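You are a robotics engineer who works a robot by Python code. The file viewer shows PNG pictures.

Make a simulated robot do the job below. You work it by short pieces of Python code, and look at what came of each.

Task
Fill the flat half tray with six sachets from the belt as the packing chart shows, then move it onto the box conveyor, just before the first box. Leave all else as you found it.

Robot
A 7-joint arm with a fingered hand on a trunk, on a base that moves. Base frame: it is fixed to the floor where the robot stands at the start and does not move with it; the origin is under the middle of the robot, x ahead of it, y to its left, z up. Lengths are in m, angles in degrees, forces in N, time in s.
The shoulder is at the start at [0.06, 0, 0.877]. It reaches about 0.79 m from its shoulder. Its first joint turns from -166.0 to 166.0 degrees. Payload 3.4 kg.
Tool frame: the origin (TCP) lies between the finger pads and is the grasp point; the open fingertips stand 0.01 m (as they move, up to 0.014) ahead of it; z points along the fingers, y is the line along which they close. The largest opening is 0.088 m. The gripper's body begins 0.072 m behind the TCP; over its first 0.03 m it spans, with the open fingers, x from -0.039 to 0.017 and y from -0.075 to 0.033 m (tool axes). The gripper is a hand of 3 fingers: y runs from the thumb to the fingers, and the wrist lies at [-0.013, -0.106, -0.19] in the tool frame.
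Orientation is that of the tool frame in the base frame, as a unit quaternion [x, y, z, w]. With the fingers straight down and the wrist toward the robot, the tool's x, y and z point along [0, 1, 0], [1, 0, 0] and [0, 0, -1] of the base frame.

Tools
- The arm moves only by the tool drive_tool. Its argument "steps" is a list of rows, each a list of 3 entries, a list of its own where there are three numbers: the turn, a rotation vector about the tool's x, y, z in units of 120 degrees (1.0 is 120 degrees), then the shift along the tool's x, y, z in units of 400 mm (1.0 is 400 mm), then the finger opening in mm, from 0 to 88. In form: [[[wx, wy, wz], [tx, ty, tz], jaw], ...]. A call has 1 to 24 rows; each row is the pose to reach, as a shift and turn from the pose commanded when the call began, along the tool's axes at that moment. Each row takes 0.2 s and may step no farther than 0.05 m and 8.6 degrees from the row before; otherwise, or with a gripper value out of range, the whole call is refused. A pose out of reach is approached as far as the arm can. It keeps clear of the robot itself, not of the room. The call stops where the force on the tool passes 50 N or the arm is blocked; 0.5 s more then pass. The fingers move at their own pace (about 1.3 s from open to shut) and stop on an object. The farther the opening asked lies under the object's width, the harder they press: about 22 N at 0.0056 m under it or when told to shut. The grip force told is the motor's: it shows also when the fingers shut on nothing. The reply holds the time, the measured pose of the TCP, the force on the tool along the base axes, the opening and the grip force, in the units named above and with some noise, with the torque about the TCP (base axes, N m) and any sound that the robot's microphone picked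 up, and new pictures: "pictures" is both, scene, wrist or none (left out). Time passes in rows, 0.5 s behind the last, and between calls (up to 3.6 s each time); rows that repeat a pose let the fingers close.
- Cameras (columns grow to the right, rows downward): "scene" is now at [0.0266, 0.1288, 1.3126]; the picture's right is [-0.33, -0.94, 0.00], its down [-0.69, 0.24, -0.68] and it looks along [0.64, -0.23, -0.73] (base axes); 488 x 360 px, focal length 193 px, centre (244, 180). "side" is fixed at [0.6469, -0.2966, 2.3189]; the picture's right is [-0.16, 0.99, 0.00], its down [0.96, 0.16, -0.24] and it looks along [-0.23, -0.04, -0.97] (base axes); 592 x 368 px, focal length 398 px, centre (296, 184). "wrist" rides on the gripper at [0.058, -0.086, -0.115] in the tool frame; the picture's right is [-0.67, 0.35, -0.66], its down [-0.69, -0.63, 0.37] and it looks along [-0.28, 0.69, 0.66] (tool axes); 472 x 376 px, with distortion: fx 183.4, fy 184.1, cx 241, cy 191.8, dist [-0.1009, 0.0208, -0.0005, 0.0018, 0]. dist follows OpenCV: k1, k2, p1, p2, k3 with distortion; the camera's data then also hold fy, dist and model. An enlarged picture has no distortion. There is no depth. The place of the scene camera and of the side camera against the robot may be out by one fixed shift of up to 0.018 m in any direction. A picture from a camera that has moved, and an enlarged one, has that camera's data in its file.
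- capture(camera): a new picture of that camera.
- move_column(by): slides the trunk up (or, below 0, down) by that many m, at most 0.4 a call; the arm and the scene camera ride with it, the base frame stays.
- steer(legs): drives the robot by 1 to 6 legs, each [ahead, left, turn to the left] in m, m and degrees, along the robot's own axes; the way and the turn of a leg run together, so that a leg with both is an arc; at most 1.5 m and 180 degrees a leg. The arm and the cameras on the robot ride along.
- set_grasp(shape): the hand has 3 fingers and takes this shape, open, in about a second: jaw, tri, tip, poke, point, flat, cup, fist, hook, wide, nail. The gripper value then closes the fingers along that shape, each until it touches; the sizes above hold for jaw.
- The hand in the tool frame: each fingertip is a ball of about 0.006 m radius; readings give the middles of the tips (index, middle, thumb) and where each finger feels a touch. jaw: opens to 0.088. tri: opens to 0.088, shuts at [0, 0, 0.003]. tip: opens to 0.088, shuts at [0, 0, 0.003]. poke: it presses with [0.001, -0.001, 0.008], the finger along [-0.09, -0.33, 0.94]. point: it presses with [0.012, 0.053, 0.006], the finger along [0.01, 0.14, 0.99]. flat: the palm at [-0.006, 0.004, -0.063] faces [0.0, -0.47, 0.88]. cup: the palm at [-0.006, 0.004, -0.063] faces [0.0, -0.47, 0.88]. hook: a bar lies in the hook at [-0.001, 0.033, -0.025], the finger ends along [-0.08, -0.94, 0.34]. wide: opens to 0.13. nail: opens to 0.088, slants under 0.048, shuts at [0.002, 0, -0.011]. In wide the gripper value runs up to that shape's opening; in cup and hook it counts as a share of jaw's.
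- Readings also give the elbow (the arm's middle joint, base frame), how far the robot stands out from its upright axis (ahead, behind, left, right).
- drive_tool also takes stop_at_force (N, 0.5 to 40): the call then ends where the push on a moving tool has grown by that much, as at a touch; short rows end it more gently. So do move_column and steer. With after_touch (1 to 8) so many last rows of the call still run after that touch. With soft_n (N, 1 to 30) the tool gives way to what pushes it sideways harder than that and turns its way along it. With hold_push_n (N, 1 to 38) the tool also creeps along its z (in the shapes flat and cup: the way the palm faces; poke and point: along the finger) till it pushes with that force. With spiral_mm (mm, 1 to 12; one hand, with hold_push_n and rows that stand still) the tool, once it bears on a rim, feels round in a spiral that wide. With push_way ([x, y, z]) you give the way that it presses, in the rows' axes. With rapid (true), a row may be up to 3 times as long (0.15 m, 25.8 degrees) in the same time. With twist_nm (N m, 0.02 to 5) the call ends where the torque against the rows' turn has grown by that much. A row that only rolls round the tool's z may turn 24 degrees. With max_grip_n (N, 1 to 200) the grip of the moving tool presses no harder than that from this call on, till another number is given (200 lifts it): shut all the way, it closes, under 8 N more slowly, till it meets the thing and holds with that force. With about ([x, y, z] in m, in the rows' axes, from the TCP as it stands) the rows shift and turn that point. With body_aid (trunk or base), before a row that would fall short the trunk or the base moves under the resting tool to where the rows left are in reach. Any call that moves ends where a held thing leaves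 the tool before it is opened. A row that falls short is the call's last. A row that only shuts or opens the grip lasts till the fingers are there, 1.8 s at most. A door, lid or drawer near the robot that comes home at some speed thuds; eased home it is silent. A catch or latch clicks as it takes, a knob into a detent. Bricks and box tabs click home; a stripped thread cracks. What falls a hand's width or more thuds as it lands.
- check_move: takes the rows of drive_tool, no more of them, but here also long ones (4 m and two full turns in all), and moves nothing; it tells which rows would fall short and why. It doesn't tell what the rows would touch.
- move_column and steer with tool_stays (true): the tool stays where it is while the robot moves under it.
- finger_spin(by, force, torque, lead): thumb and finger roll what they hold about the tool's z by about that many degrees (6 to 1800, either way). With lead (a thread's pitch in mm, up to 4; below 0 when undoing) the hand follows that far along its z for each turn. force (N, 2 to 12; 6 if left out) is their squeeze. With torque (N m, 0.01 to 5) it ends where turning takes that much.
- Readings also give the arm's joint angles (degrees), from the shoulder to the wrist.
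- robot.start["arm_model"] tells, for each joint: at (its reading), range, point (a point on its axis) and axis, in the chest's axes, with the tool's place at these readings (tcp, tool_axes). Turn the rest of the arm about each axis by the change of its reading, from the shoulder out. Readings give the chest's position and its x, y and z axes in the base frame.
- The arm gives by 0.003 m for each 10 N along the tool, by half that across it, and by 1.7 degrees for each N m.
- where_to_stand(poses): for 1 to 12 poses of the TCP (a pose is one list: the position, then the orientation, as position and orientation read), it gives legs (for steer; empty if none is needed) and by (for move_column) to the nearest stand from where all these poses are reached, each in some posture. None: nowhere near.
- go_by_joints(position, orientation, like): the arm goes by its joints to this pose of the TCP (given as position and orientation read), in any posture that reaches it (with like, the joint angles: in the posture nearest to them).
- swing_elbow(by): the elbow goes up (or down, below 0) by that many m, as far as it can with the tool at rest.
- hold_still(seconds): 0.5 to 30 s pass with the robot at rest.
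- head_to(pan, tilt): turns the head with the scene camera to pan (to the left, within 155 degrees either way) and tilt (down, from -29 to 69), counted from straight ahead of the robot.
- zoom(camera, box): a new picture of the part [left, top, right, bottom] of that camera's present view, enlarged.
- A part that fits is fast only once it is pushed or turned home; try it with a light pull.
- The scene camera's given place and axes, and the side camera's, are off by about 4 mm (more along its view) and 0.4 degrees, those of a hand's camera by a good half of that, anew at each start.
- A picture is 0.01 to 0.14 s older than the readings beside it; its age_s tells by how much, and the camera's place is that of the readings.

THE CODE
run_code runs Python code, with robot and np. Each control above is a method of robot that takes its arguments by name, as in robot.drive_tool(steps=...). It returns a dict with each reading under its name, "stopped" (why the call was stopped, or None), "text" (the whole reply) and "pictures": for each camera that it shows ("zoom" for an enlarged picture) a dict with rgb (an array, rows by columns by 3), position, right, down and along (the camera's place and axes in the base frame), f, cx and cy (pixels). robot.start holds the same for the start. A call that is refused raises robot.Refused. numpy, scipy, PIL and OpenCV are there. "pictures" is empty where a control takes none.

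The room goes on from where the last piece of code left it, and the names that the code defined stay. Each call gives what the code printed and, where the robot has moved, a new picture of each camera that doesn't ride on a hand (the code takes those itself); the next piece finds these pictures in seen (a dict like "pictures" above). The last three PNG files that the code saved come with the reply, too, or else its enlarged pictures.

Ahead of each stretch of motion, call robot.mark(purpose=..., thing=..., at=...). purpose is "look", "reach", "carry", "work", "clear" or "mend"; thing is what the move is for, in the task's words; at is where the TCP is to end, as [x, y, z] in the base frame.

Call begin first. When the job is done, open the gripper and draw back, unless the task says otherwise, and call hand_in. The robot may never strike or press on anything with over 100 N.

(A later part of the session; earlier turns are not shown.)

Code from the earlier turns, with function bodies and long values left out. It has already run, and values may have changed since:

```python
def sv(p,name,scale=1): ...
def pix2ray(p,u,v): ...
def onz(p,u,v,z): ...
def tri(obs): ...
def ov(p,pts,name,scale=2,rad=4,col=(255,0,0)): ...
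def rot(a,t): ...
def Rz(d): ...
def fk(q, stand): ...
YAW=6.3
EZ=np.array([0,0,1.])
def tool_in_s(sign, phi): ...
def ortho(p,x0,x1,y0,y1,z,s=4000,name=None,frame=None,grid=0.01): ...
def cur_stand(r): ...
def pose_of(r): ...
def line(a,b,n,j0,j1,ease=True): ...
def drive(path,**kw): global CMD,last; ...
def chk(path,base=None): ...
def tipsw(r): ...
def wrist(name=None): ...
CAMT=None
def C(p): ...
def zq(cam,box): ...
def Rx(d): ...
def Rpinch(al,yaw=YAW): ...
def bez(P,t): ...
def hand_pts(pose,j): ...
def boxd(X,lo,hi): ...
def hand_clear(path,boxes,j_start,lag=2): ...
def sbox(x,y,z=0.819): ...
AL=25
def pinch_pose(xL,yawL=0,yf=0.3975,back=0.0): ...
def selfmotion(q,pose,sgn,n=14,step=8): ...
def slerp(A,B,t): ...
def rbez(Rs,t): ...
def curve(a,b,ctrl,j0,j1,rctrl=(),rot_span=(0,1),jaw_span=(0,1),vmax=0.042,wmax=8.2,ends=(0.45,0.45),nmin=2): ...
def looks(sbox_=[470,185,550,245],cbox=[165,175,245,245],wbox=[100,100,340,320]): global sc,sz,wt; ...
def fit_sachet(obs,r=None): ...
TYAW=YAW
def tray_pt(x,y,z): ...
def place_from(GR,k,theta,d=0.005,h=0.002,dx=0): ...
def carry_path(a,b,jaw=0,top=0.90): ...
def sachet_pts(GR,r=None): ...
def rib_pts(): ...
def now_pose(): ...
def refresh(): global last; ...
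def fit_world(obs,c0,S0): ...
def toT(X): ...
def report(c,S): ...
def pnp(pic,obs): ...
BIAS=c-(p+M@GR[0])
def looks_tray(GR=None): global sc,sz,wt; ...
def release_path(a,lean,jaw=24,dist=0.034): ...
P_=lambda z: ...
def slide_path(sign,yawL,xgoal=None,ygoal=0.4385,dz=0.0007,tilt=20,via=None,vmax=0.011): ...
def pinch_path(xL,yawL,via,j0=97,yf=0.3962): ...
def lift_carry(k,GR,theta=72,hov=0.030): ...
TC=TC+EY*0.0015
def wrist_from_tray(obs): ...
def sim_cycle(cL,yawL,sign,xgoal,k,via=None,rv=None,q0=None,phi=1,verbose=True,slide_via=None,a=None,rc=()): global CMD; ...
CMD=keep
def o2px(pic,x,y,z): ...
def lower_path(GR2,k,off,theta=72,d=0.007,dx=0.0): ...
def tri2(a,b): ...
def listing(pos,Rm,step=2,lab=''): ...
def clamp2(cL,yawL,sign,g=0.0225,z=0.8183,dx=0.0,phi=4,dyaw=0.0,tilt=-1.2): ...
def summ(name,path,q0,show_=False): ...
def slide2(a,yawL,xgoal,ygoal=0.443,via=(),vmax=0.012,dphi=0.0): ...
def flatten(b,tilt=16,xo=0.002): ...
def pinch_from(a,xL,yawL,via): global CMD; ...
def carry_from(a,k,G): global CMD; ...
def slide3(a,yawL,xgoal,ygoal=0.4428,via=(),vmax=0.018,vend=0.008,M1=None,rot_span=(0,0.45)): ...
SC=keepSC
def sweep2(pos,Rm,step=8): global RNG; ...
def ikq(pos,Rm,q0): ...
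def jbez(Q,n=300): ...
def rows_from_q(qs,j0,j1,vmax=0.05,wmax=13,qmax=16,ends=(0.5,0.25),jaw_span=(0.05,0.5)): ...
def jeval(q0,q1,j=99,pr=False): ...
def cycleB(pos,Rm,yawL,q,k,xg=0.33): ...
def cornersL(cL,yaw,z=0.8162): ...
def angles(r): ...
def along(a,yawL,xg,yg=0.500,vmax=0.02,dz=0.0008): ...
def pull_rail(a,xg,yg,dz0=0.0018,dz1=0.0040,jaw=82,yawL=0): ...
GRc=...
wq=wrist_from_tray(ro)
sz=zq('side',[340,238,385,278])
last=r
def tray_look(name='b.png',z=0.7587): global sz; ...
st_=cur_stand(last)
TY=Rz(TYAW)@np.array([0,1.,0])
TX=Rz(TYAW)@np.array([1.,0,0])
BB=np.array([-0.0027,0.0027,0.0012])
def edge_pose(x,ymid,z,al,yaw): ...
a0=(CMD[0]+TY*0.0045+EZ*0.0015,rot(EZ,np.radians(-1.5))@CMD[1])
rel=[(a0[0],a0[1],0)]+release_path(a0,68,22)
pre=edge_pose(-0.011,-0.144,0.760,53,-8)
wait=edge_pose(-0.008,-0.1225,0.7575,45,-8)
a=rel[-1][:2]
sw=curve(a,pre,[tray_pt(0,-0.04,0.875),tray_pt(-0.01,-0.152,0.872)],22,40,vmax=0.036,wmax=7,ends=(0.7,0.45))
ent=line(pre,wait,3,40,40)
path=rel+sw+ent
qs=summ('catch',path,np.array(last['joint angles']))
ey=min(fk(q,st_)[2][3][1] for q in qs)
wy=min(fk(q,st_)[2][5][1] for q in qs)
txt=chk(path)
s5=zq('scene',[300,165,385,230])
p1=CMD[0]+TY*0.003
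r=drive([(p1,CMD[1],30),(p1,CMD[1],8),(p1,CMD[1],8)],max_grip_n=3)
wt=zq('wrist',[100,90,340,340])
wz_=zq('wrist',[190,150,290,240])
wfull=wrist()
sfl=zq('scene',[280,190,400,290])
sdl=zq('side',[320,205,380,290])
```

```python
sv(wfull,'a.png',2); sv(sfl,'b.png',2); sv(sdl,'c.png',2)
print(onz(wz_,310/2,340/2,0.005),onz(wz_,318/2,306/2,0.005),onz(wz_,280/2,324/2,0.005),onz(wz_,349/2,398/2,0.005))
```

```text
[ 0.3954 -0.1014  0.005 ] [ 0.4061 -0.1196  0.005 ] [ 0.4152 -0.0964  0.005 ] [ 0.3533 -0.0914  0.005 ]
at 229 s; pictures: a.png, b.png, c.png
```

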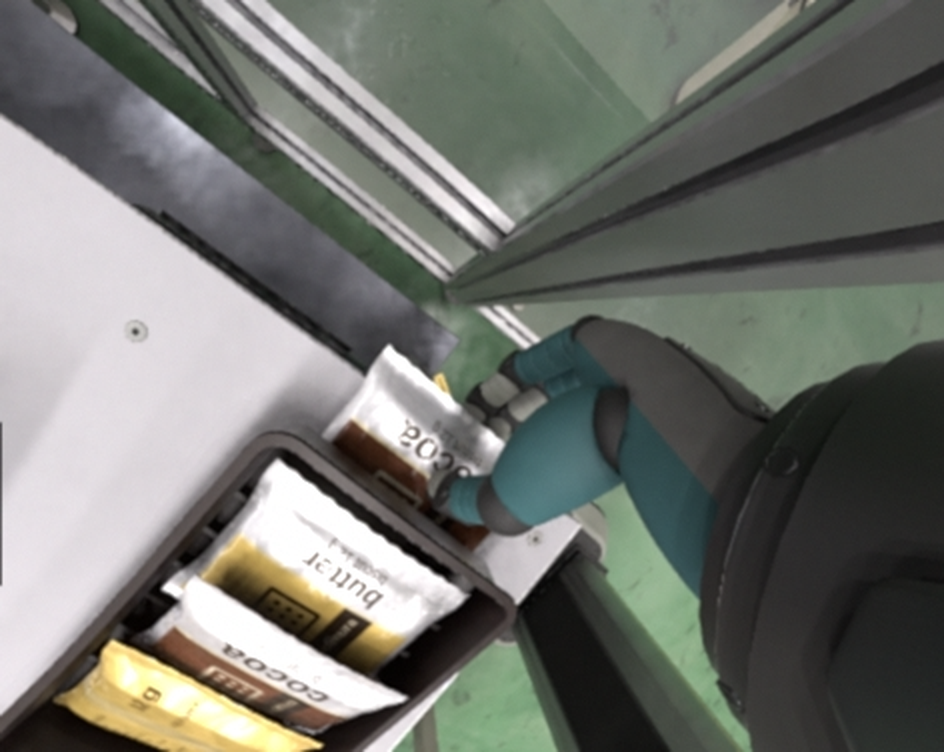

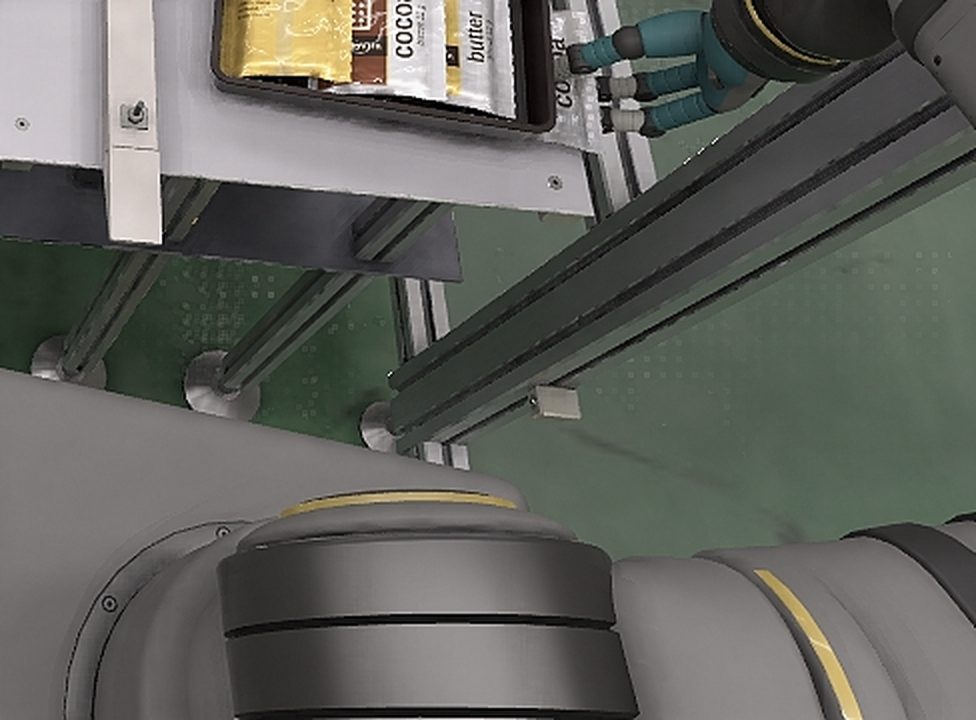

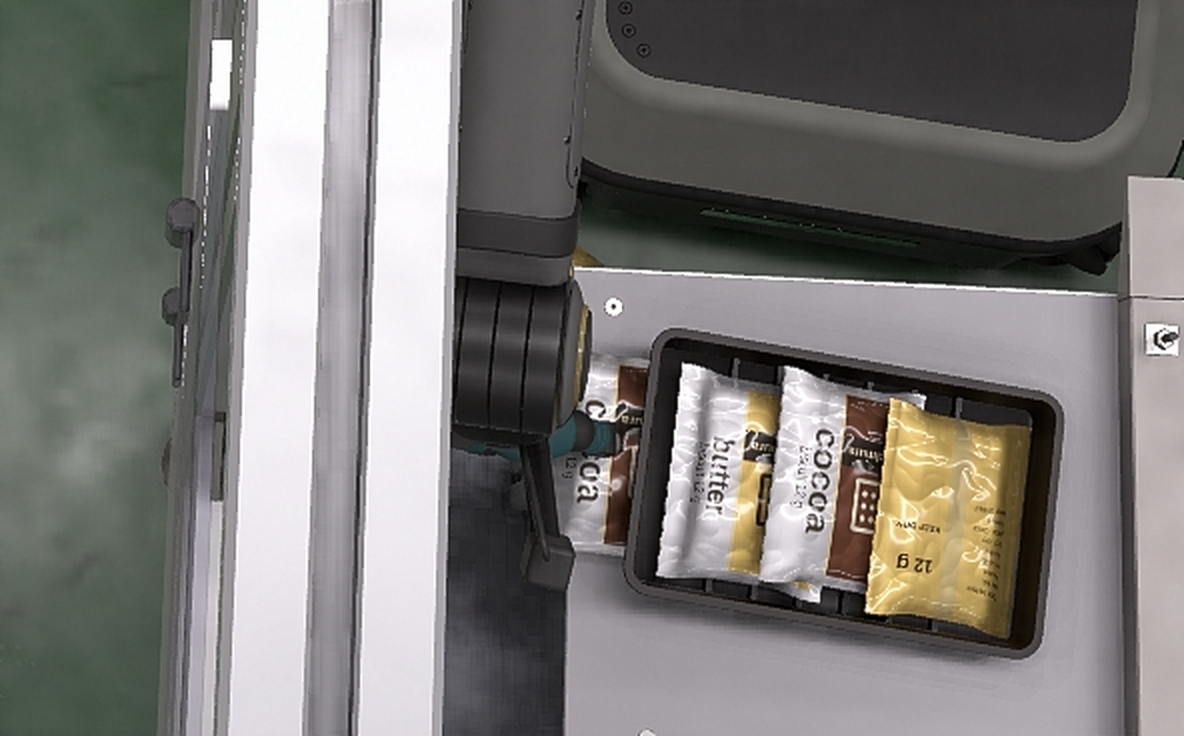

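```python
print(CAMT)
def on_tool(pic_axes_tool,u,v,x,f,cx,cy):
    d=CAMT[1]@np.array([(u-cx)/f,(v-cy)/f,1]); t=(x-CAMT[0][0])/d[0]; return CAMT[0]+d*t
for lab,pic,pts in (('closed (t=197)',wq,{'DIP':(572,270),'PIP':(630,212),'MCP':(775,120),'thumb tip':(528,385),'thumb IP':(545,385),'thumb MP':(612,420)}),('now',wz_,{'DIP':(452,385),'PIP':(597,250)})):
    for k,(u,v) in pts.items():
        for x in ((0.012,0.016) if 'thumb' not in k else (0.004,)):
            print(lab,k,x,(on_tool(None,u/2,v/2,x,pic['f'],pic['cx'],pic['cy'])*1000).round(1))
s6=zq('scene',[345,175,395,220]); ov(C(s6),[X for X,_ in hand_pts(pose_of(last),20)],'a.png')
w6=zq('wrist',[160,120,340,300]); ov(w6,[X for X,_ in hand_pts(pose_of(last),20)],'c.png')
```

```text
(array([ 0.0578, -0.0841, -0.1175]), array([[-0.6739, -0.6819, -0.2845],
       [ 0.3446, -0.6307,  0.6953],
       [-0.6535,  0.3705,  0.66  ]]))
closed (t=197) DIP 0.012 [ 12.   11.5 -10.5]
closed (t=197) DIP 0.016 [ 16.    3.1 -19.8]
closed (t=197) PIP 0.012 [ 12.   25.3 -24.5]
closed (t=197) PIP 0.016 [ 16.   15.8 -32.6]
closed (t=197) MCP 0.012 [ 12.   30.3 -65.1]
closed (t=197) MCP 0.016 [ 16.   20.3 -69.7]
closed (t=197) thumb tip 0.004 [  4.  -14.4  -1.3]
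closed (t=197) thumb IP 0.004 [  4.  -16.3  -9. ]
closed (t=197) thumb MP 0.004 [  4.  -30.7 -37.6]
now DIP 0.012 [12.  23.1 -9.1]
now DIP 0.016 [ 16.   13.8 -18.5]
now PIP 0.012 [ 12.   35.8 -25.5]
now PIP 0.016 [ 16.   25.3 -33.5]
at 231 s; pictures: a.png, c.png
```

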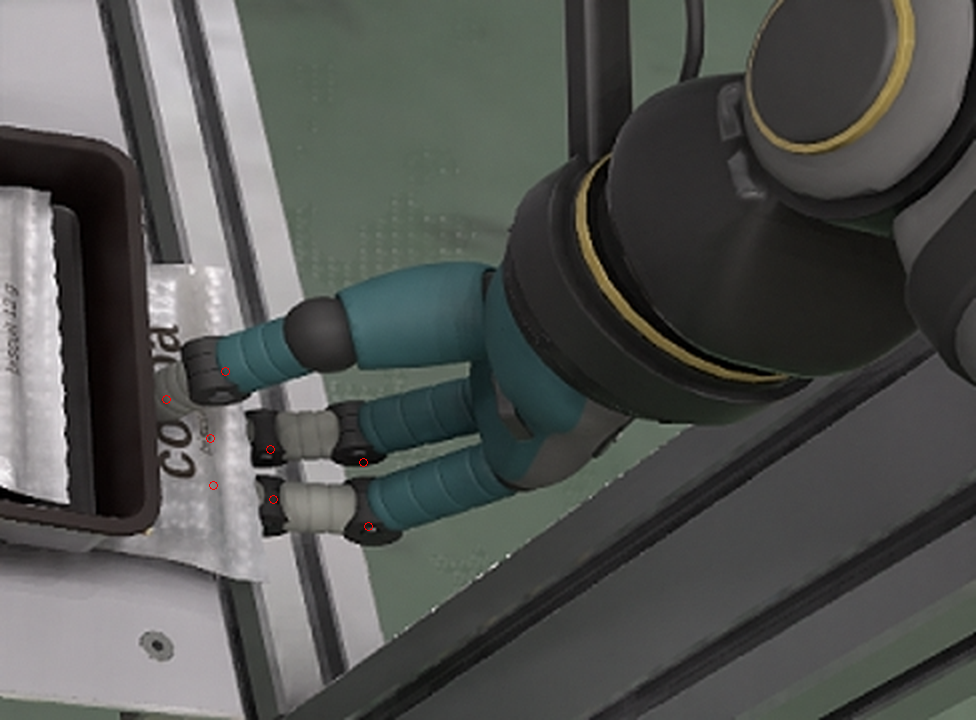

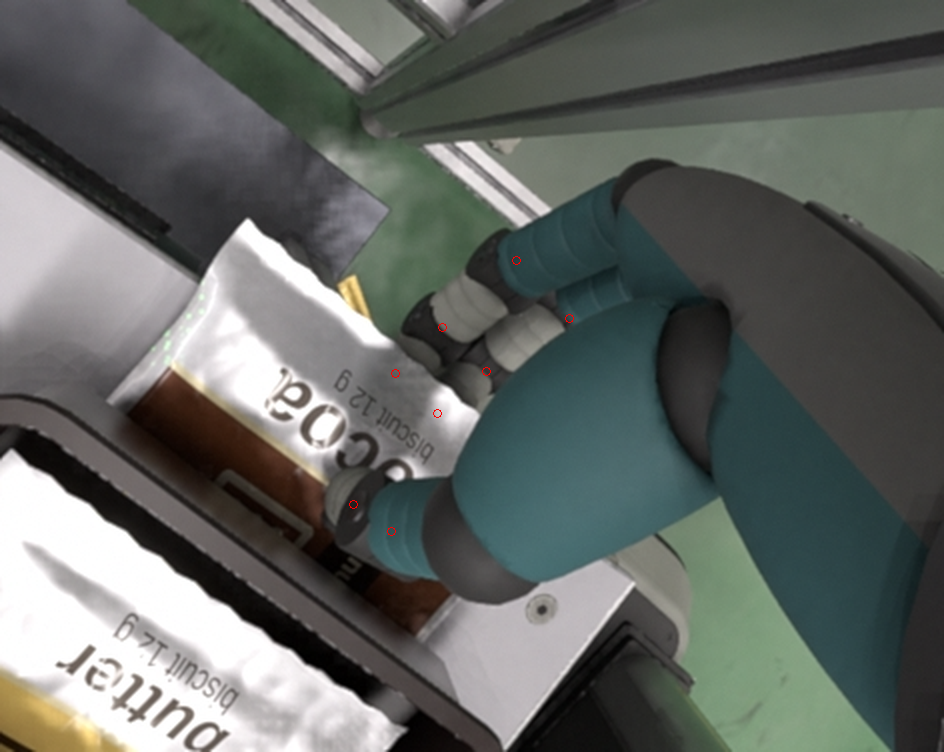

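```python
def T2(*o):
    X=tri([(C(p),u/2,v/2) for p,u,v in o]); return X
print('w+ tri',T2((w6,246,219),(s6,222,266)))
for z in (0.7555,0.7575):
    print(z,'w+ scene',(toT(onz(C(s6),222/2,266/2,z))*1000).round(1),'w- scene',(toT(onz(C(s6),266/2,580/2,z))*1000).round(1),'w+ wrist',(toT(onz(w6,246/2,219/2,z))*1000).round(1))
# table edge and screw, for the wrist camera's offset
print('screw scene',(toT(onz(C(s6),156/2,646/2,0.752))*1000).round(1),'wrist',(toT(onz(w6,541/2,610/2,0.752))*1000).round(1))
print('edge scene',(toT(onz(C(s6),228/2,680/2,0.752))*1000).round(1),(toT(onz(C(s6),118/2,100/2,0.752))*1000).round(1))
# post: vertical edges seen from scene and wrist
def ray2(p,u,v):
    q=C(p); d=pix2ray(q,u/2,v/2); return q['position'][:2],d[:2]/np.linalg.norm(d[:2])
def isect(a,b):
    t=np.linalg.solve(np.array([a[1],-b[1]]).T,b[0]-a[0]); return (a[0]+a[1]*t[0]).round(3)
sA=ray2(sfl,640,200); sB=ray2(sfl,700,310); print(sA,sB)
wA=ray2(wt,700,40); wB=ray2(wt,800,184); print(wA,wB)
print('far inner corner',isect(sA,wA),'near inner corner?',isect(ray2(sfl,700,240),wB),isect(sB,wB))
```

```text
w+ tri (array([ 0.5729, -0.14  ,  0.7544]), array([0.0013, 0.0013]))
0.7555 w+ scene [  44.6 -140.2  755.5] w- scene [ -48.3 -133.6  755.5] w+ wrist [  43.4 -142.6  755.5]
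0.7575 w+ scene [  43.3 -139.   757.5] w- scene [ -49.3 -132.4  757.5] w+ wrist [  43.4 -142.8  757.5]
screw scene [ -68. -104.  752.] wrist [ -66.1 -108.   752. ]
edge scene [ -75.5 -120.5  752. ] [  98.5 -123.4  752. ]
(array([0.0791, 0.2395]), array([ 0.6858, -0.7278])) (array([0.0791, 0.2395]), array([ 0.5997, -0.8002]))
(array([ 0.5767, -0.1528]), array([-0.2436, -0.9699])) (array([ 0.5767, -0.1528]), array([-0.6661, -0.7458]))
far inner corner [ 0.55 -0.26] near inner corner? [ 0.489 -0.251] [ 0.466 -0.277]
at 231 s; pictures: none, as the robot has not moved
```

```python
p0,M0=CMD; M1=Rz(4)@M0; p1=p0+TX*0.007-TY*0.003+EZ*0.001
r=drive([(p0-TY*0.002,M0,28),((p0+p1)/2-TY*0.002,slerp(M0,M1,0.5),28),(p1,M1,28),(p1,M1,0),(p1,M1,0)],max_grip_n=3)
print(r['text'][:620]); print('tips T',[ (toT(t)*1000).round(1) for t in tipsw(r)],angles(r))
tray_look(); wt=zq('wrist',[100,90,340,340]); ov(wt,tipsw(last),'c.png')
s6=zq('scene',[325,170,390,222]); ov(C(s6),tipsw(last),'a.png')
```

```text
{'time_s': 235.6, 'position': [0.5279, -0.1316, 0.7603], 'orientation': [0.923, 0.018, -0.006, -0.383], 'ft_force': [-1.0, -0.8, 0.5], 'gripper_width': 0.0104, 'grasp_force': 3.1, 'joint angles': [76.2, 87.2, 69.6, 80.7, 104.9, -70.4, -92.2], 'stopped': None}
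time_s: 235.6
position: [0.5279, -0.1316, 0.7603]
orientation: [0.923, 0.018, -0.006, -0.383]
ft_force: [-1.0, -0.8, 0.5]
mean force: [-0.15, 0.2, 0.54]
ft_torque: [0.06, 0.0, 0.01]
gripper_width: 0.0104
grasp_force: 3.1
shape: wide
fingertips: [[0.0057, 0.0115, 0.0037], [-0.0089, 0.0108, 0.0029], [0.0002, -0.0107, 0.0016]]
touch: [[0.0048, 0.0069, 0.0016], [-0.0104, 0.0083, 0.0057], [-0.0003, -0.0071, 0.0051]]
joint angles: [76.2, 87.2, 69.6, 80.7, 104.9, -70.4, -92.2]
elbow: [0.2221, -0.1695, 1.0724]
joints allow a turn about the tool's z of: [50.0, -70.0]
trunk travel left (down, up): [-0.543, 0.047]
robot x, 
tips T [array([   5.8, -134.3,  749.6]), array([  -8.8, -133.3,  750.6]), array([   1.3, -119.8,  766.7])] [(-67, 0.7543), (3, 0.7504), (84, 0.7617)]
at 236 s; pictures: scene, side, b.png, c.png, a.png
```

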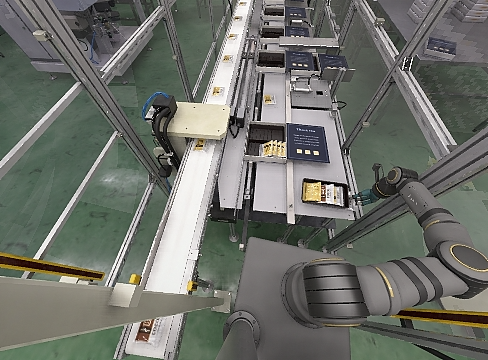

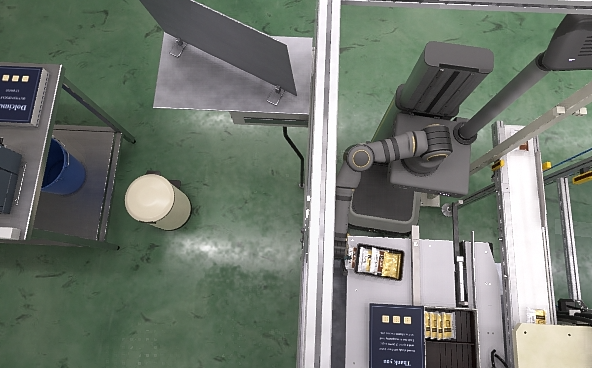

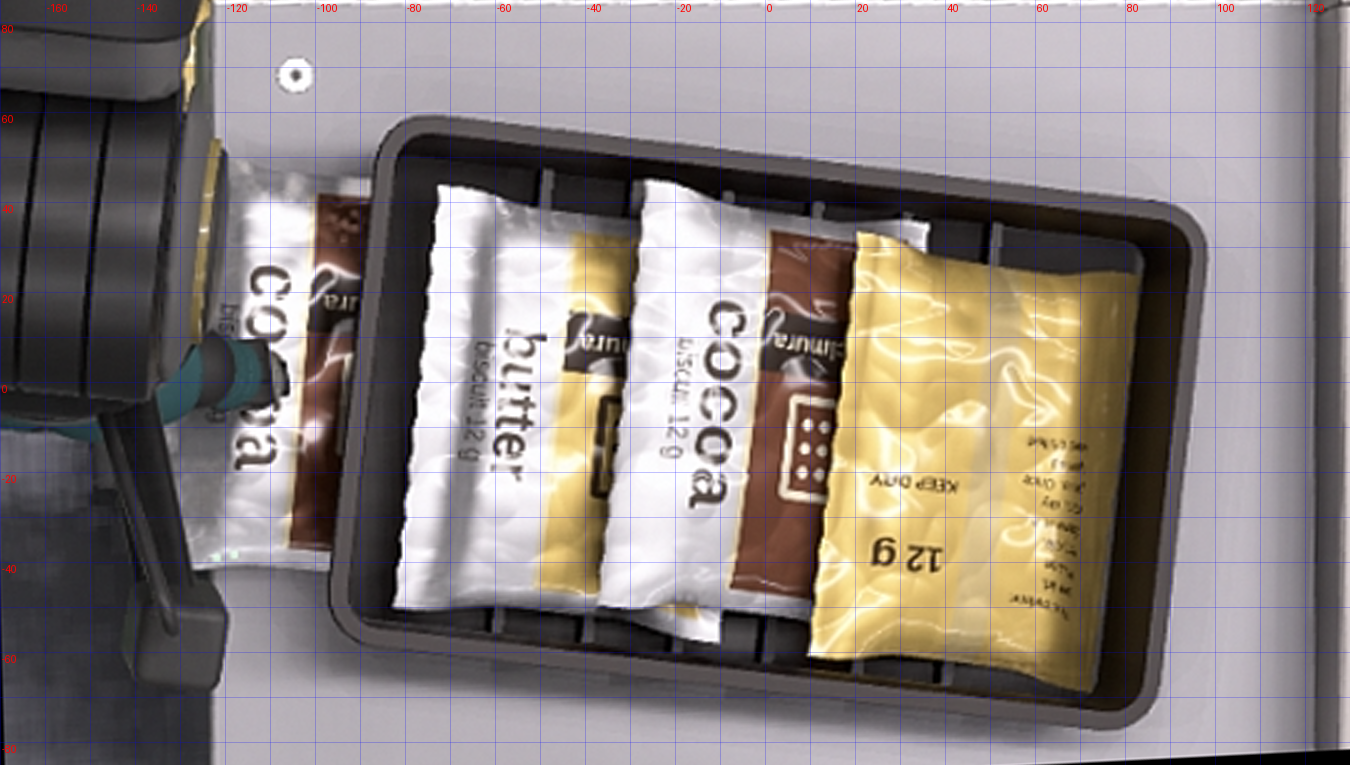

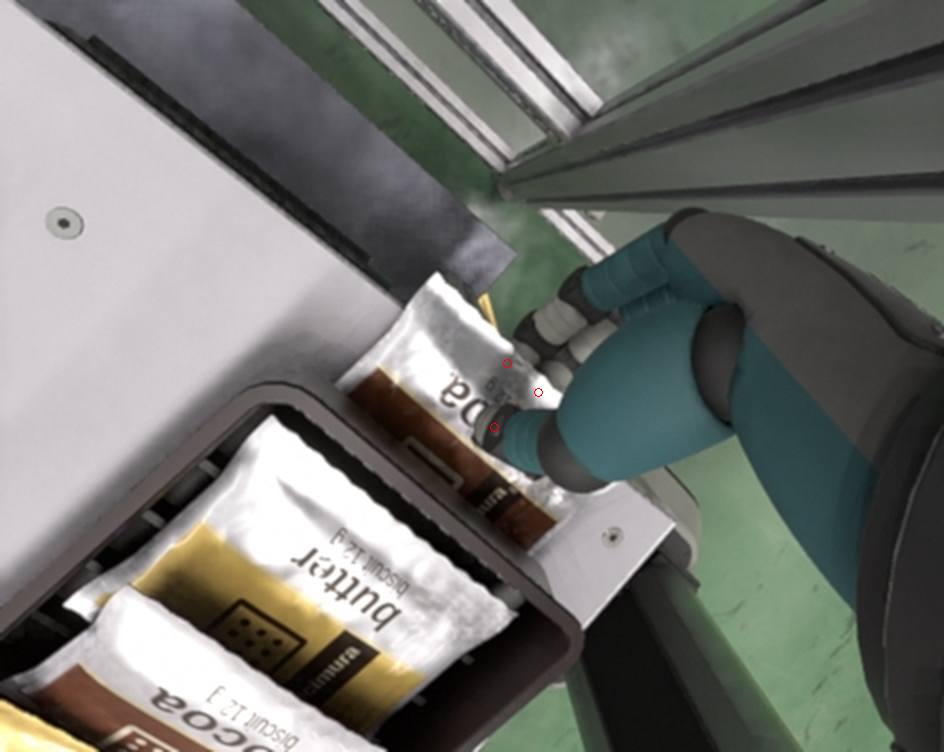

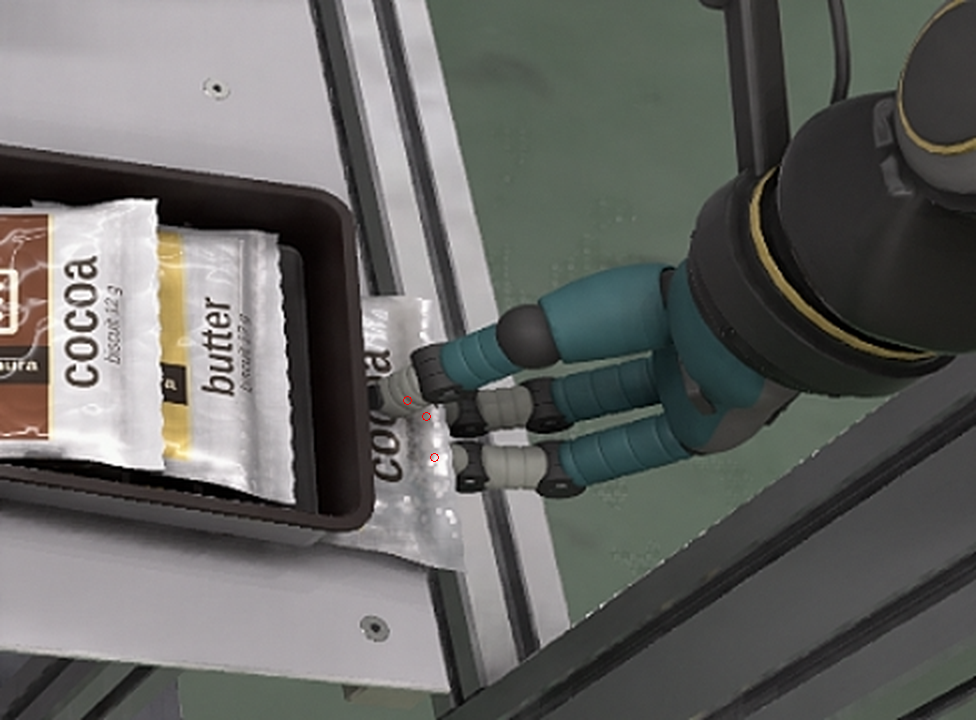

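```python
p0,M0=CMD
rows=[(p0+EZ*dz+TY*dy,M0,0) for dz,dy in ((0.003,-0.0005),(0.008,0.0),(0.014,0.001),(0.019,0.002),(0.022,0.003))]
r=drive(rows,max_grip_n=4)
print(r['text'][:620]); print('tips T',[ (toT(t)*1000).round(1) for t in tipsw(r)],angles(r))
tray_look(); wt=zq('wrist',[100,90,340,340]); ov(wt,tipsw(last),'c.png')
s6=zq('scene',[325,170,390,222]); ov(C(s6),tipsw(last),'a.png')
```

```text
{'time_s': 237.2, 'position': [0.5265, -0.1271, 0.7814], 'orientation': [0.924, 0.019, -0.007, -0.383], 'ft_force': [0.5, 0.0, -0.3], 'gripper_width': 0.0075, 'grasp_force': 3.8, 'joint angles': [77.4, 83.4, 71.6, 83.6, 107.4, -72.4, -91.1], 'stopped': None}
time_s: 237.2
position: [0.5265, -0.1271, 0.7814]
orientation: [0.924, 0.019, -0.007, -0.383]
ft_force: [0.5, 0.0, -0.3]
ft_torque: [-0.02, 0.03, 0.02]
gripper_width: 0.0075
grasp_force: 3.8
shape: wide
fingertips: [[0.0055, 0.0063, 0.002], [-0.0096, 0.008, 0.0014], [0.0015, -0.0053, 0.001]]
joint angles: [77.4, 83.4, 71.6, 83.6, 107.4, -72.4, -91.1]
elbow: [0.2155, -0.1723, 1.0773]
joints allow a turn about the tool's z of: [60.0, -70.0]
trunk travel left (down, up): [-0.543, 0.047]
robot x, y, heading: [0.0706, 0.0724, -0.0]
stands out: [0.536, 0.279, 0.279, 0.327]
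chest position: [0.0684, 0.0732, 1.0591]
chest
tips T [array([   4.9, -127.2,  775.5]), array([ -10.3, -127.8,  774.7]), array([   1.4, -119.5,  784.4])] None
at 237 s; pictures: scene, side, b.png, c.png, a.png
```

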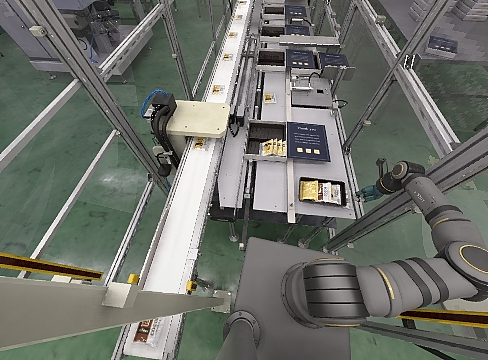

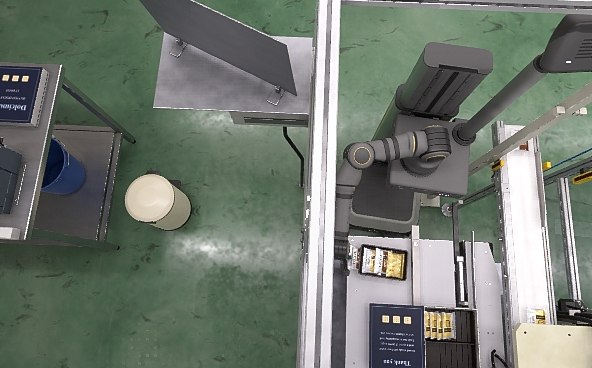

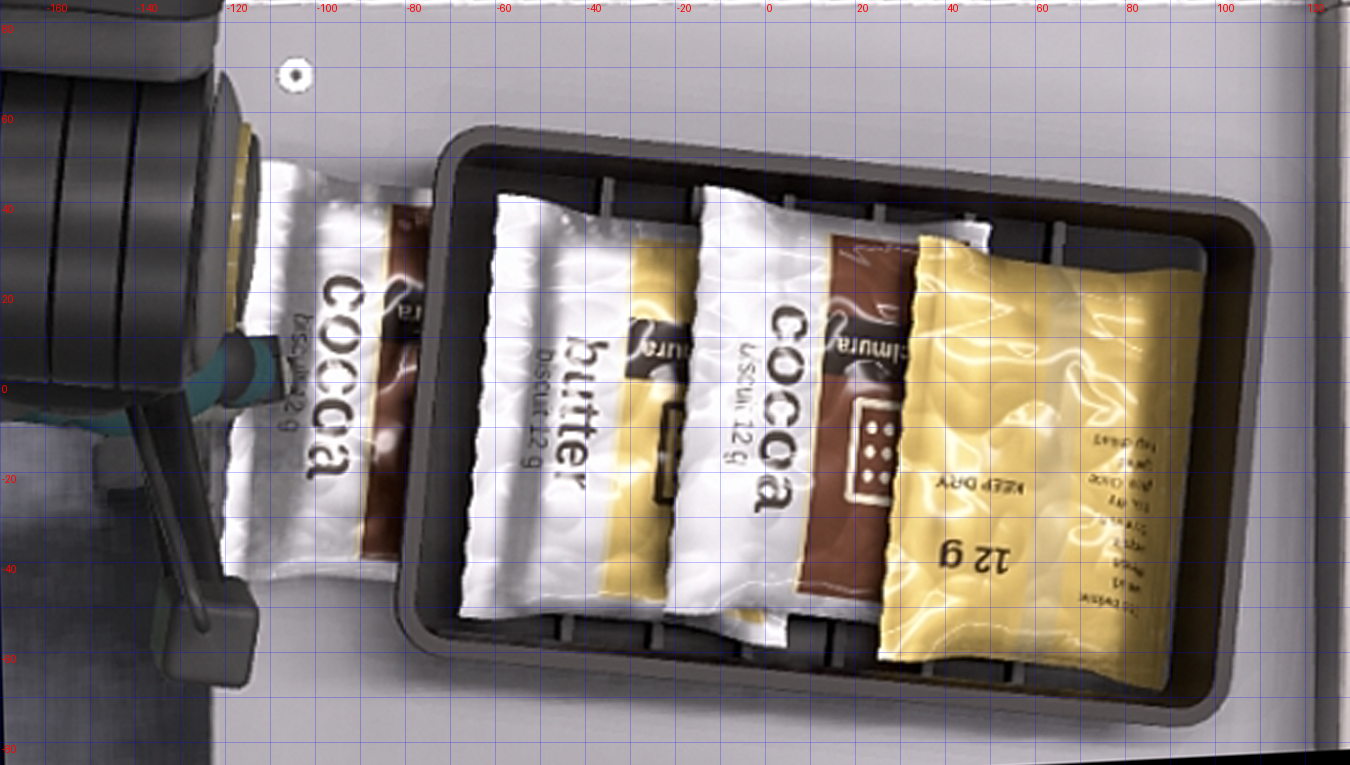

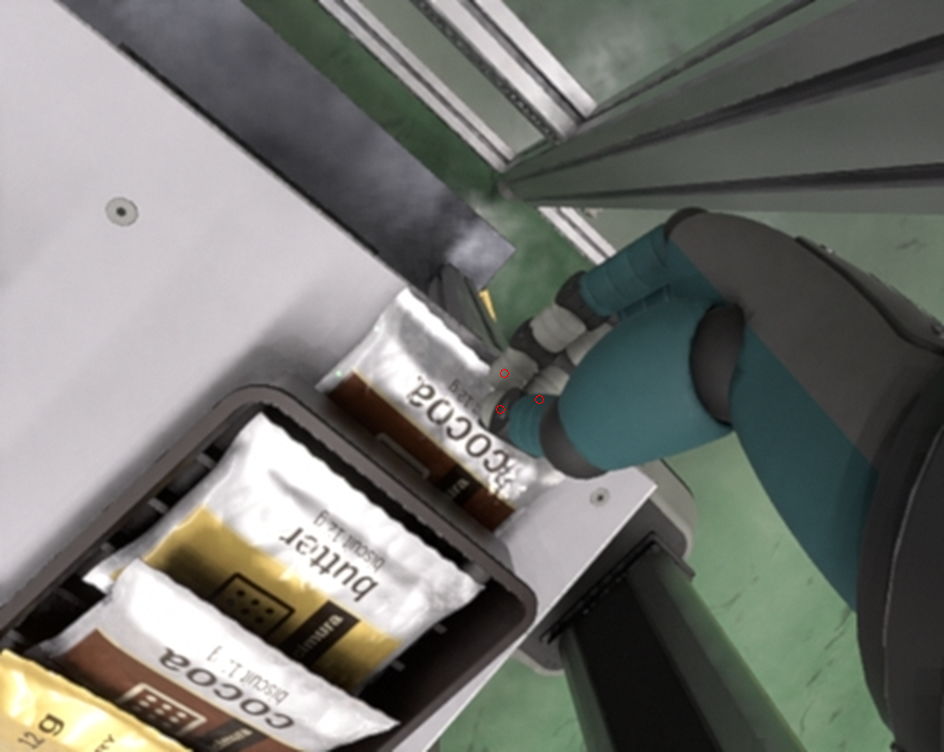

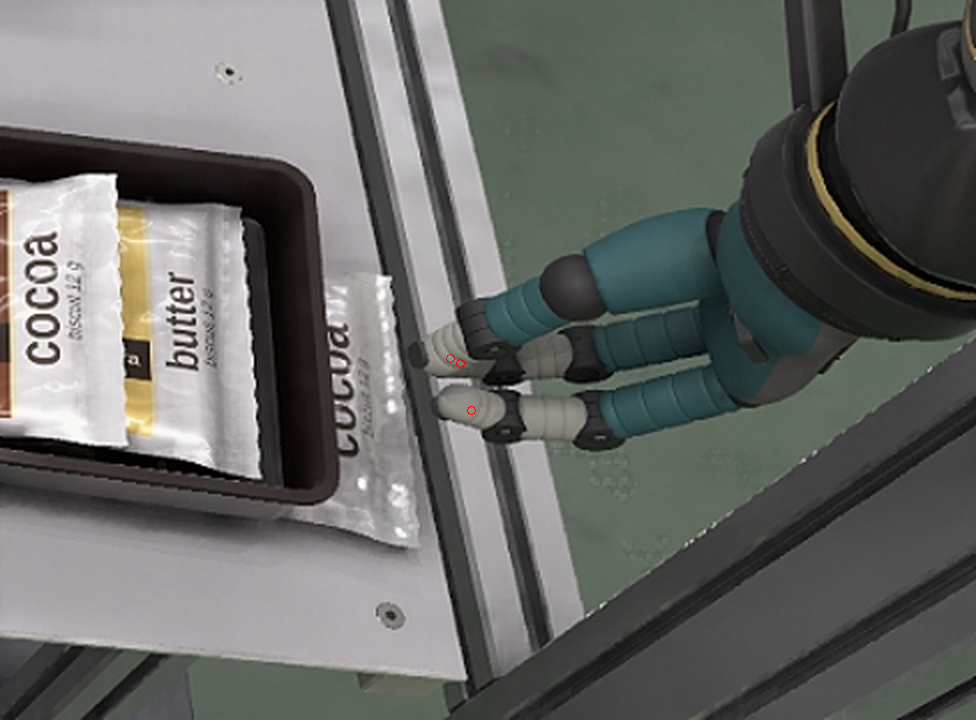

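```python
st_=cur_stand(last)
wp=toT(onz(C(s6),390/2,275/2,0.7575)); wm=toT(onz(C(s6),420/2,547/2,0.7575)); print('scene',wp,wm)
wp2=np.array([0.043,-0.1222]); print('wrist w+',toT(onz(wt,405/2,288/2,0.7575)))
yawS=np.degrees(np.arctan2(wp[1]-wm[1],wp[0]-wm[0])); print(yawS)
cT=(wp+wm)/2+0.0365*np.array([-np.sin(np.radians(yawS)),np.cos(np.radians(yawS)),0]); print('centre',cT)
def clampT(cT,yaw,sign,g,z,phi=0,tilt=-1.3,dx=0):
    F=Rz(TYAW+yaw); Rm=F@tool_in_s(sign,phi)@Rx(tilt); return (tray_pt(cT[0],cT[1],z)+F@[dx,g,0],Rm)
for sign in (1,-1):
    pos,Rm=clampT(cT,yawS,sign,-0.023,0.759,phi=2); hov=(np.r_[pos[:2],0.785]-BB*[1,1,0],Rm)
    tr=curve(CMD,hov,[CMD[0]+[0,0.005,0.05],hov[0]+[0,-0.01,0.05]],0,100,jaw_span=(0.1,0.8),rot_span=(0.05,0.9),vmax=0.04,ends=(0.5,0.35))
    qs=summ('to hover',tr,np.array(last['joint angles']))
    print('wrist y',min(fk(q,st_)[2][5][1] for q in qs),'cam y',min((w[0]+w[1]@[0.07,-0.1,-0.13])[1] for w in tr))
    TR=[((-0.062,-0.078,0.752),(0.066,0.115,0.792))]
    def hand_clearT(path,boxes,j_start):
        out=[]; j=j_start
        for w in path:
            j0=j; j+=np.clip(w[2]-j,-13,13)
            out.append(min(boxd(toT(X+BB),lo,hi)-r_ for jj in (j0,j,w[2]) for X,r_ in hand_pts(w,jj) for lo,hi in boxes))
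        return np.round(np.array(out)*1000).astype(int)
    print(hand_clearT(tr+[(pos-BB,Rm,100)],TR,0))
```

```text
scene [ 0.0449 -0.1222  0.7575] [-0.0477 -0.1139  0.7575]
wrist w+ [ 0.0441 -0.126   0.7575]
-5.125625483842062
centre [ 0.0019 -0.0817  0.7575]
to hover 15 end [  95.   80.   69.  118.   65.  -33. -144.] lim 26 err 0.0000 pole 0.251 self 0.068 dq 5
wrist y -0.18356764457556918 cam y -0.14000291767823314
[31 30 30 32 34 35 36 35 33 30 26 22 19 18 14 13]
to hover 15 end [  41.   82.   54.   54.  120. -106.    3.] lim 8 err 0.0000 pole 0.251 self 0.067 dq 9
wrist y -0.18257624117932322 cam y -0.17681096011097877
[31 30 31 33 35 36 37 37 35 33 31 26 18 10  3 -2]
at 237 s; pictures: none, as the robot has not moved
```

```python
print(CMD, last['text'])
tray_look()
```

```text
(array([ 0.5281, -0.1277,  0.7814]), array([[ 0.9992,  0.0284, -0.0284],
       [ 0.0401, -0.7065,  0.7065],
       [-0.    , -0.7071, -0.7071]])) time_s: 237.2
position: [0.5265, -0.1271, 0.7814]
orientation: [0.924, 0.019, -0.007, -0.383]
ft_force: [0.5, 0.0, -0.3]
ft_torque: [-0.02, 0.03, 0.02]
gripper_width: 0.0075
grasp_force: 3.8
shape: wide
fingertips: [[0.0055, 0.0063, 0.002], [-0.0096, 0.008, 0.0014], [0.0015, -0.0053, 0.001]]
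joint angles: [77.4, 83.4, 71.6, 83.6, 107.4, -72.4, -91.1]
elbow: [0.2155, -0.1723, 1.0773]
joints allow a turn about the tool's z of: [60.0, -70.0]
trunk travel left (down, up): [-0.543, 0.047]
robot x, y, heading: [0.0706, 0.0724, -0.0]
stands out: [0.536, 0.279, 0.279, 0.327]
chest position: [0.0684, 0.0732, 1.0591]
chest axes: [[1.0, 0.0, 0.0003], [0.0, 1.0, 0.0002], [-0.0003, -0.0002, 1.0]]
head pan, tilt: [11.9, 57.9]
at 237 s; pictures: b.png
```

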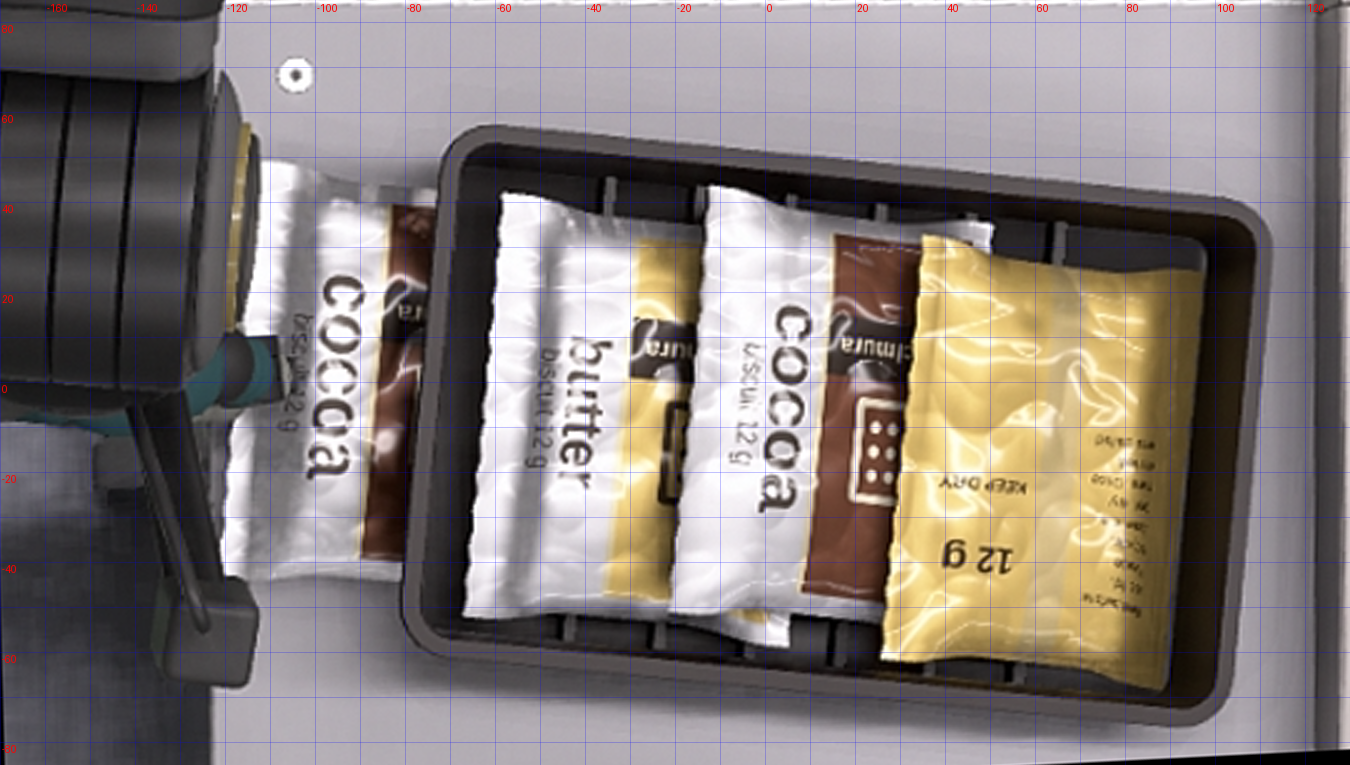

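```python
print(SC, BIAS, BB, GRc, YAW, TYAW, AL)
s1=robot.capture(camera='side')['pictures']['side']; sv(s1,'a.png',2)
s2=robot.capture(camera='scene')['pictures']['scene']; sv(s2,'b.png',2)
w=wrist('c.png')
```

```text
{'c+': (0.0465, 0.0365, 0), 'c-': (-0.0465, 0.0365, 0), 'w+': (0.0465, -0.0365, 0), 'w-': (-0.0465, -0.0365, 0)} [-0.0019  0.0034 -0.0013] [-0.0027  0.0027  0.0012] (array([-0.0015, -0.0065,  0.0185]), array([[ 0.9983, -0.0302, -0.0505],
       [-0.0546, -0.1554, -0.9863],
       [ 0.0219,  0.9874, -0.1568]])) 6.3 6.3 25
at 237 s; pictures: a.png, b.png, c.png
```

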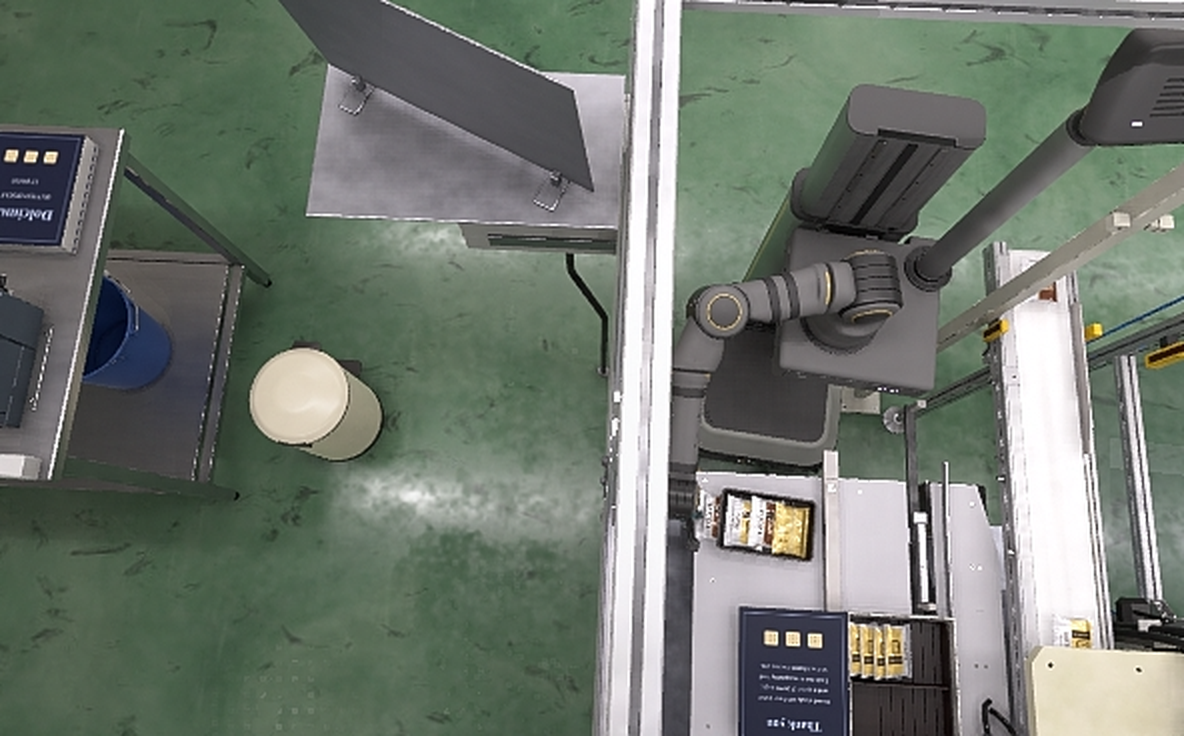

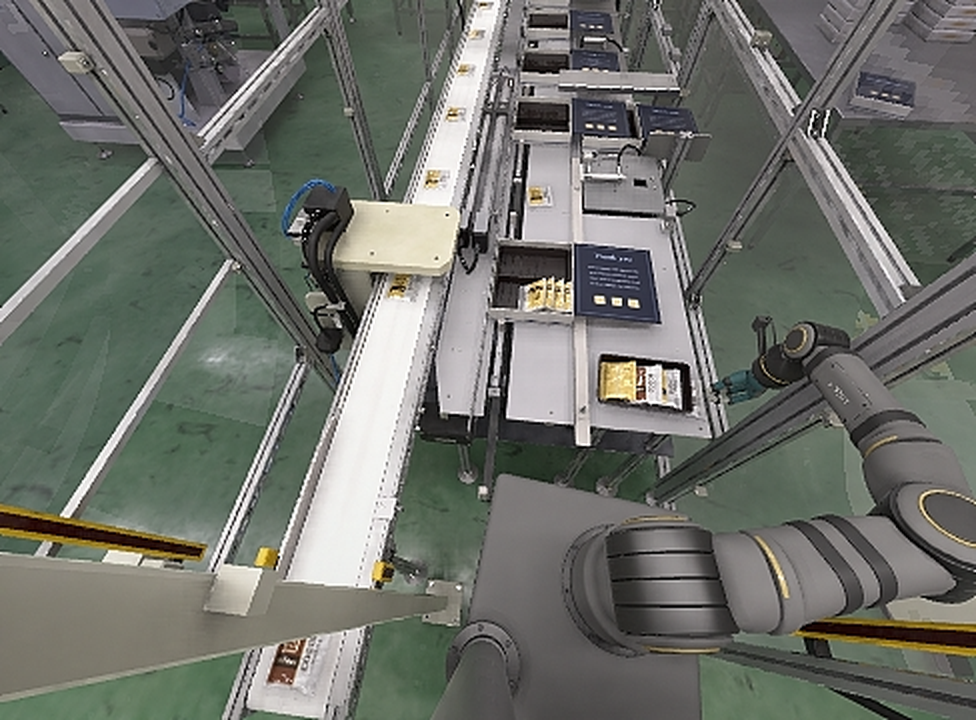

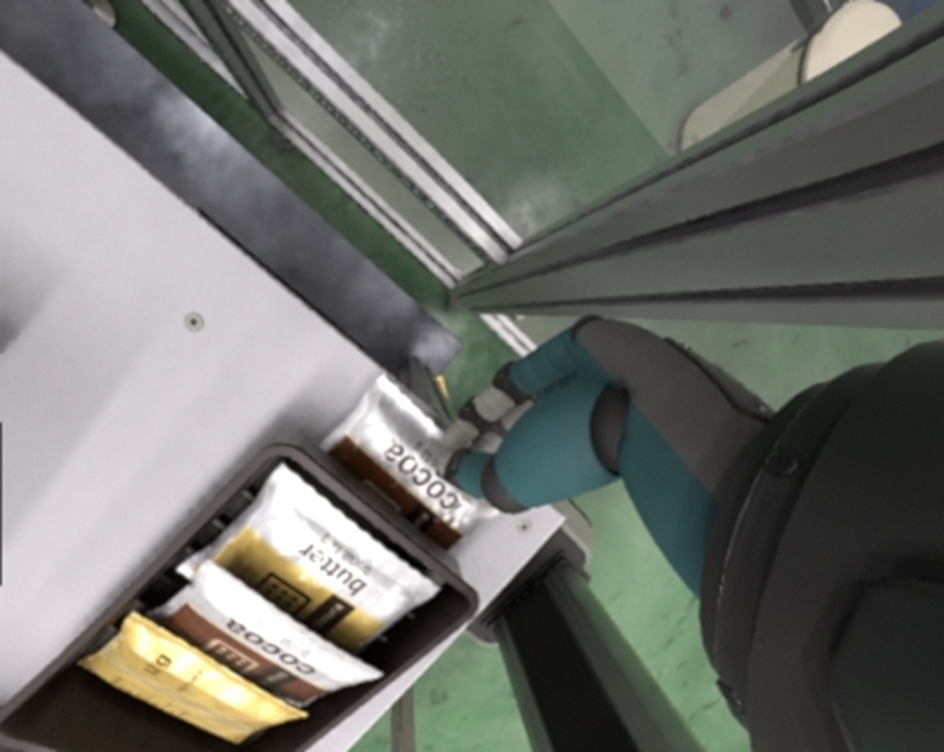

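```python
cT=(0.0019,-0.0817); yawS=-5.1
pos,Rm=clampT(cT,yawS,1,-0.022,0.759,phi=2); pos=pos-BB
hov=(pos+EZ*(0.783-pos[2]),Rm)
tr=curve(CMD,hov,[CMD[0]+[0,0.005,0.05],hov[0]+[0,-0.01,0.05]],0,101,jaw_span=(0.1,0.8),rot_span=(0.05,0.9),vmax=0.04,ends=(0.5,0.35))
qs=summ('tr',tr,last['joint angles'])
st_=cur_stand(last)
for q,w in zip(qs,tr):
    P=fk(q,st_)[2]; cam=w[0]+w[1]@np.array([0.058,-0.086,-0.115])
    print(toT(w[0]).round(3),round(w[2]),'elb',P[3].round(2),'wr',P[5].round(3),'cam',cam.round(3))
print(hand_clearT(tr,[((-0.066,-0.086,0.75),(0.06,0.11,0.793)),((-0.05,-0.12,0.75),(0.05,-0.05,0.764))],0))
print(chk(tr))
```

```text
tr 15 end [  95.   80.   69.  118.   64.  -33. -144.] lim 26 err 0.0000 pole 0.251 self 0.066 dq 5
[ 0.001 -0.123  0.792] 0 elb [ 0.22 -0.17  1.09] wr [ 0.517 -0.184  1.002] cam [ 0.585 -0.14   0.935]
[ 0.001 -0.123  0.8  ] 6 elb [ 0.21 -0.18  1.09] wr [ 0.513 -0.175  1.011] cam [ 0.58  -0.129  0.946]
[ 0.001 -0.122  0.807] 16 elb [ 0.21 -0.18  1.1 ] wr [ 0.508 -0.166  1.02 ] cam [ 0.573 -0.115  0.955]
[ 0.001 -0.121  0.812] 26 elb [ 0.2  -0.18  1.1 ] wr [ 0.502 -0.157  1.025] cam [ 0.564 -0.102  0.961]
[ 0.001 -0.12   0.816] 35 elb [ 0.19 -0.18  1.11] wr [ 0.495 -0.149  1.029] cam [ 0.553 -0.09   0.965]
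[ 0.001 -0.119  0.818] 43 elb [ 0.19 -0.18  1.11] wr [ 0.487 -0.142  1.031] cam [ 0.542 -0.08   0.966]
[ 0.001 -0.118  0.819] 52 elb [ 0.18 -0.18  1.11] wr [ 0.479 -0.135  1.031] cam [ 0.529 -0.071  0.966]
[ 0.002 -0.117  0.82 ] 60 elb [ 0.17 -0.18  1.12] wr [ 0.47  -0.13   1.029] cam [ 0.516 -0.063  0.963]
[ 0.002 -0.116  0.819] 68 elb [ 0.17 -0.18  1.12] wr [ 0.46  -0.126  1.026] cam [ 0.502 -0.057  0.959]
[ 0.002 -0.115  0.817] 77 elb [ 0.16 -0.18  1.12] wr [ 0.451 -0.123  1.021] cam [ 0.488 -0.053  0.952]
[ 0.002 -0.114  0.814] 86 elb [ 0.15 -0.18  1.11] wr [ 0.441 -0.121  1.014] cam [ 0.474 -0.051  0.944]
[ 0.002 -0.113  0.81 ] 96 elb [ 0.15 -0.18  1.11] wr [ 0.432 -0.12   1.006] cam [ 0.46  -0.05   0.933]
[ 0.002 -0.111  0.803] 101 elb [ 0.14 -0.19  1.11] wr [ 0.423 -0.12   0.994] cam [ 0.446 -0.051  0.919]
[ 0.002 -0.109  0.796] 101 elb [ 0.14 -0.19  1.1 ] wr [ 0.417 -0.121  0.984] cam [ 0.438 -0.052  0.907]
[ 0.002 -0.107  0.783] 101 elb [ 0.14 -0.19  1.09] wr [ 0.417 -0.118  0.971] cam [ 0.437 -0.05   0.894]
[17 22 24 26 29 30 31 30 29 25 21 15  9  9  5]
every row is in reach
fingertips at the last pose, as now bent (base frame): [[0.533, -0.105, 0.781], [0.536, -0.119, 0.782], [0.521, -0.109, 0.781]]
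at 237 s; pictures: scene, side
```

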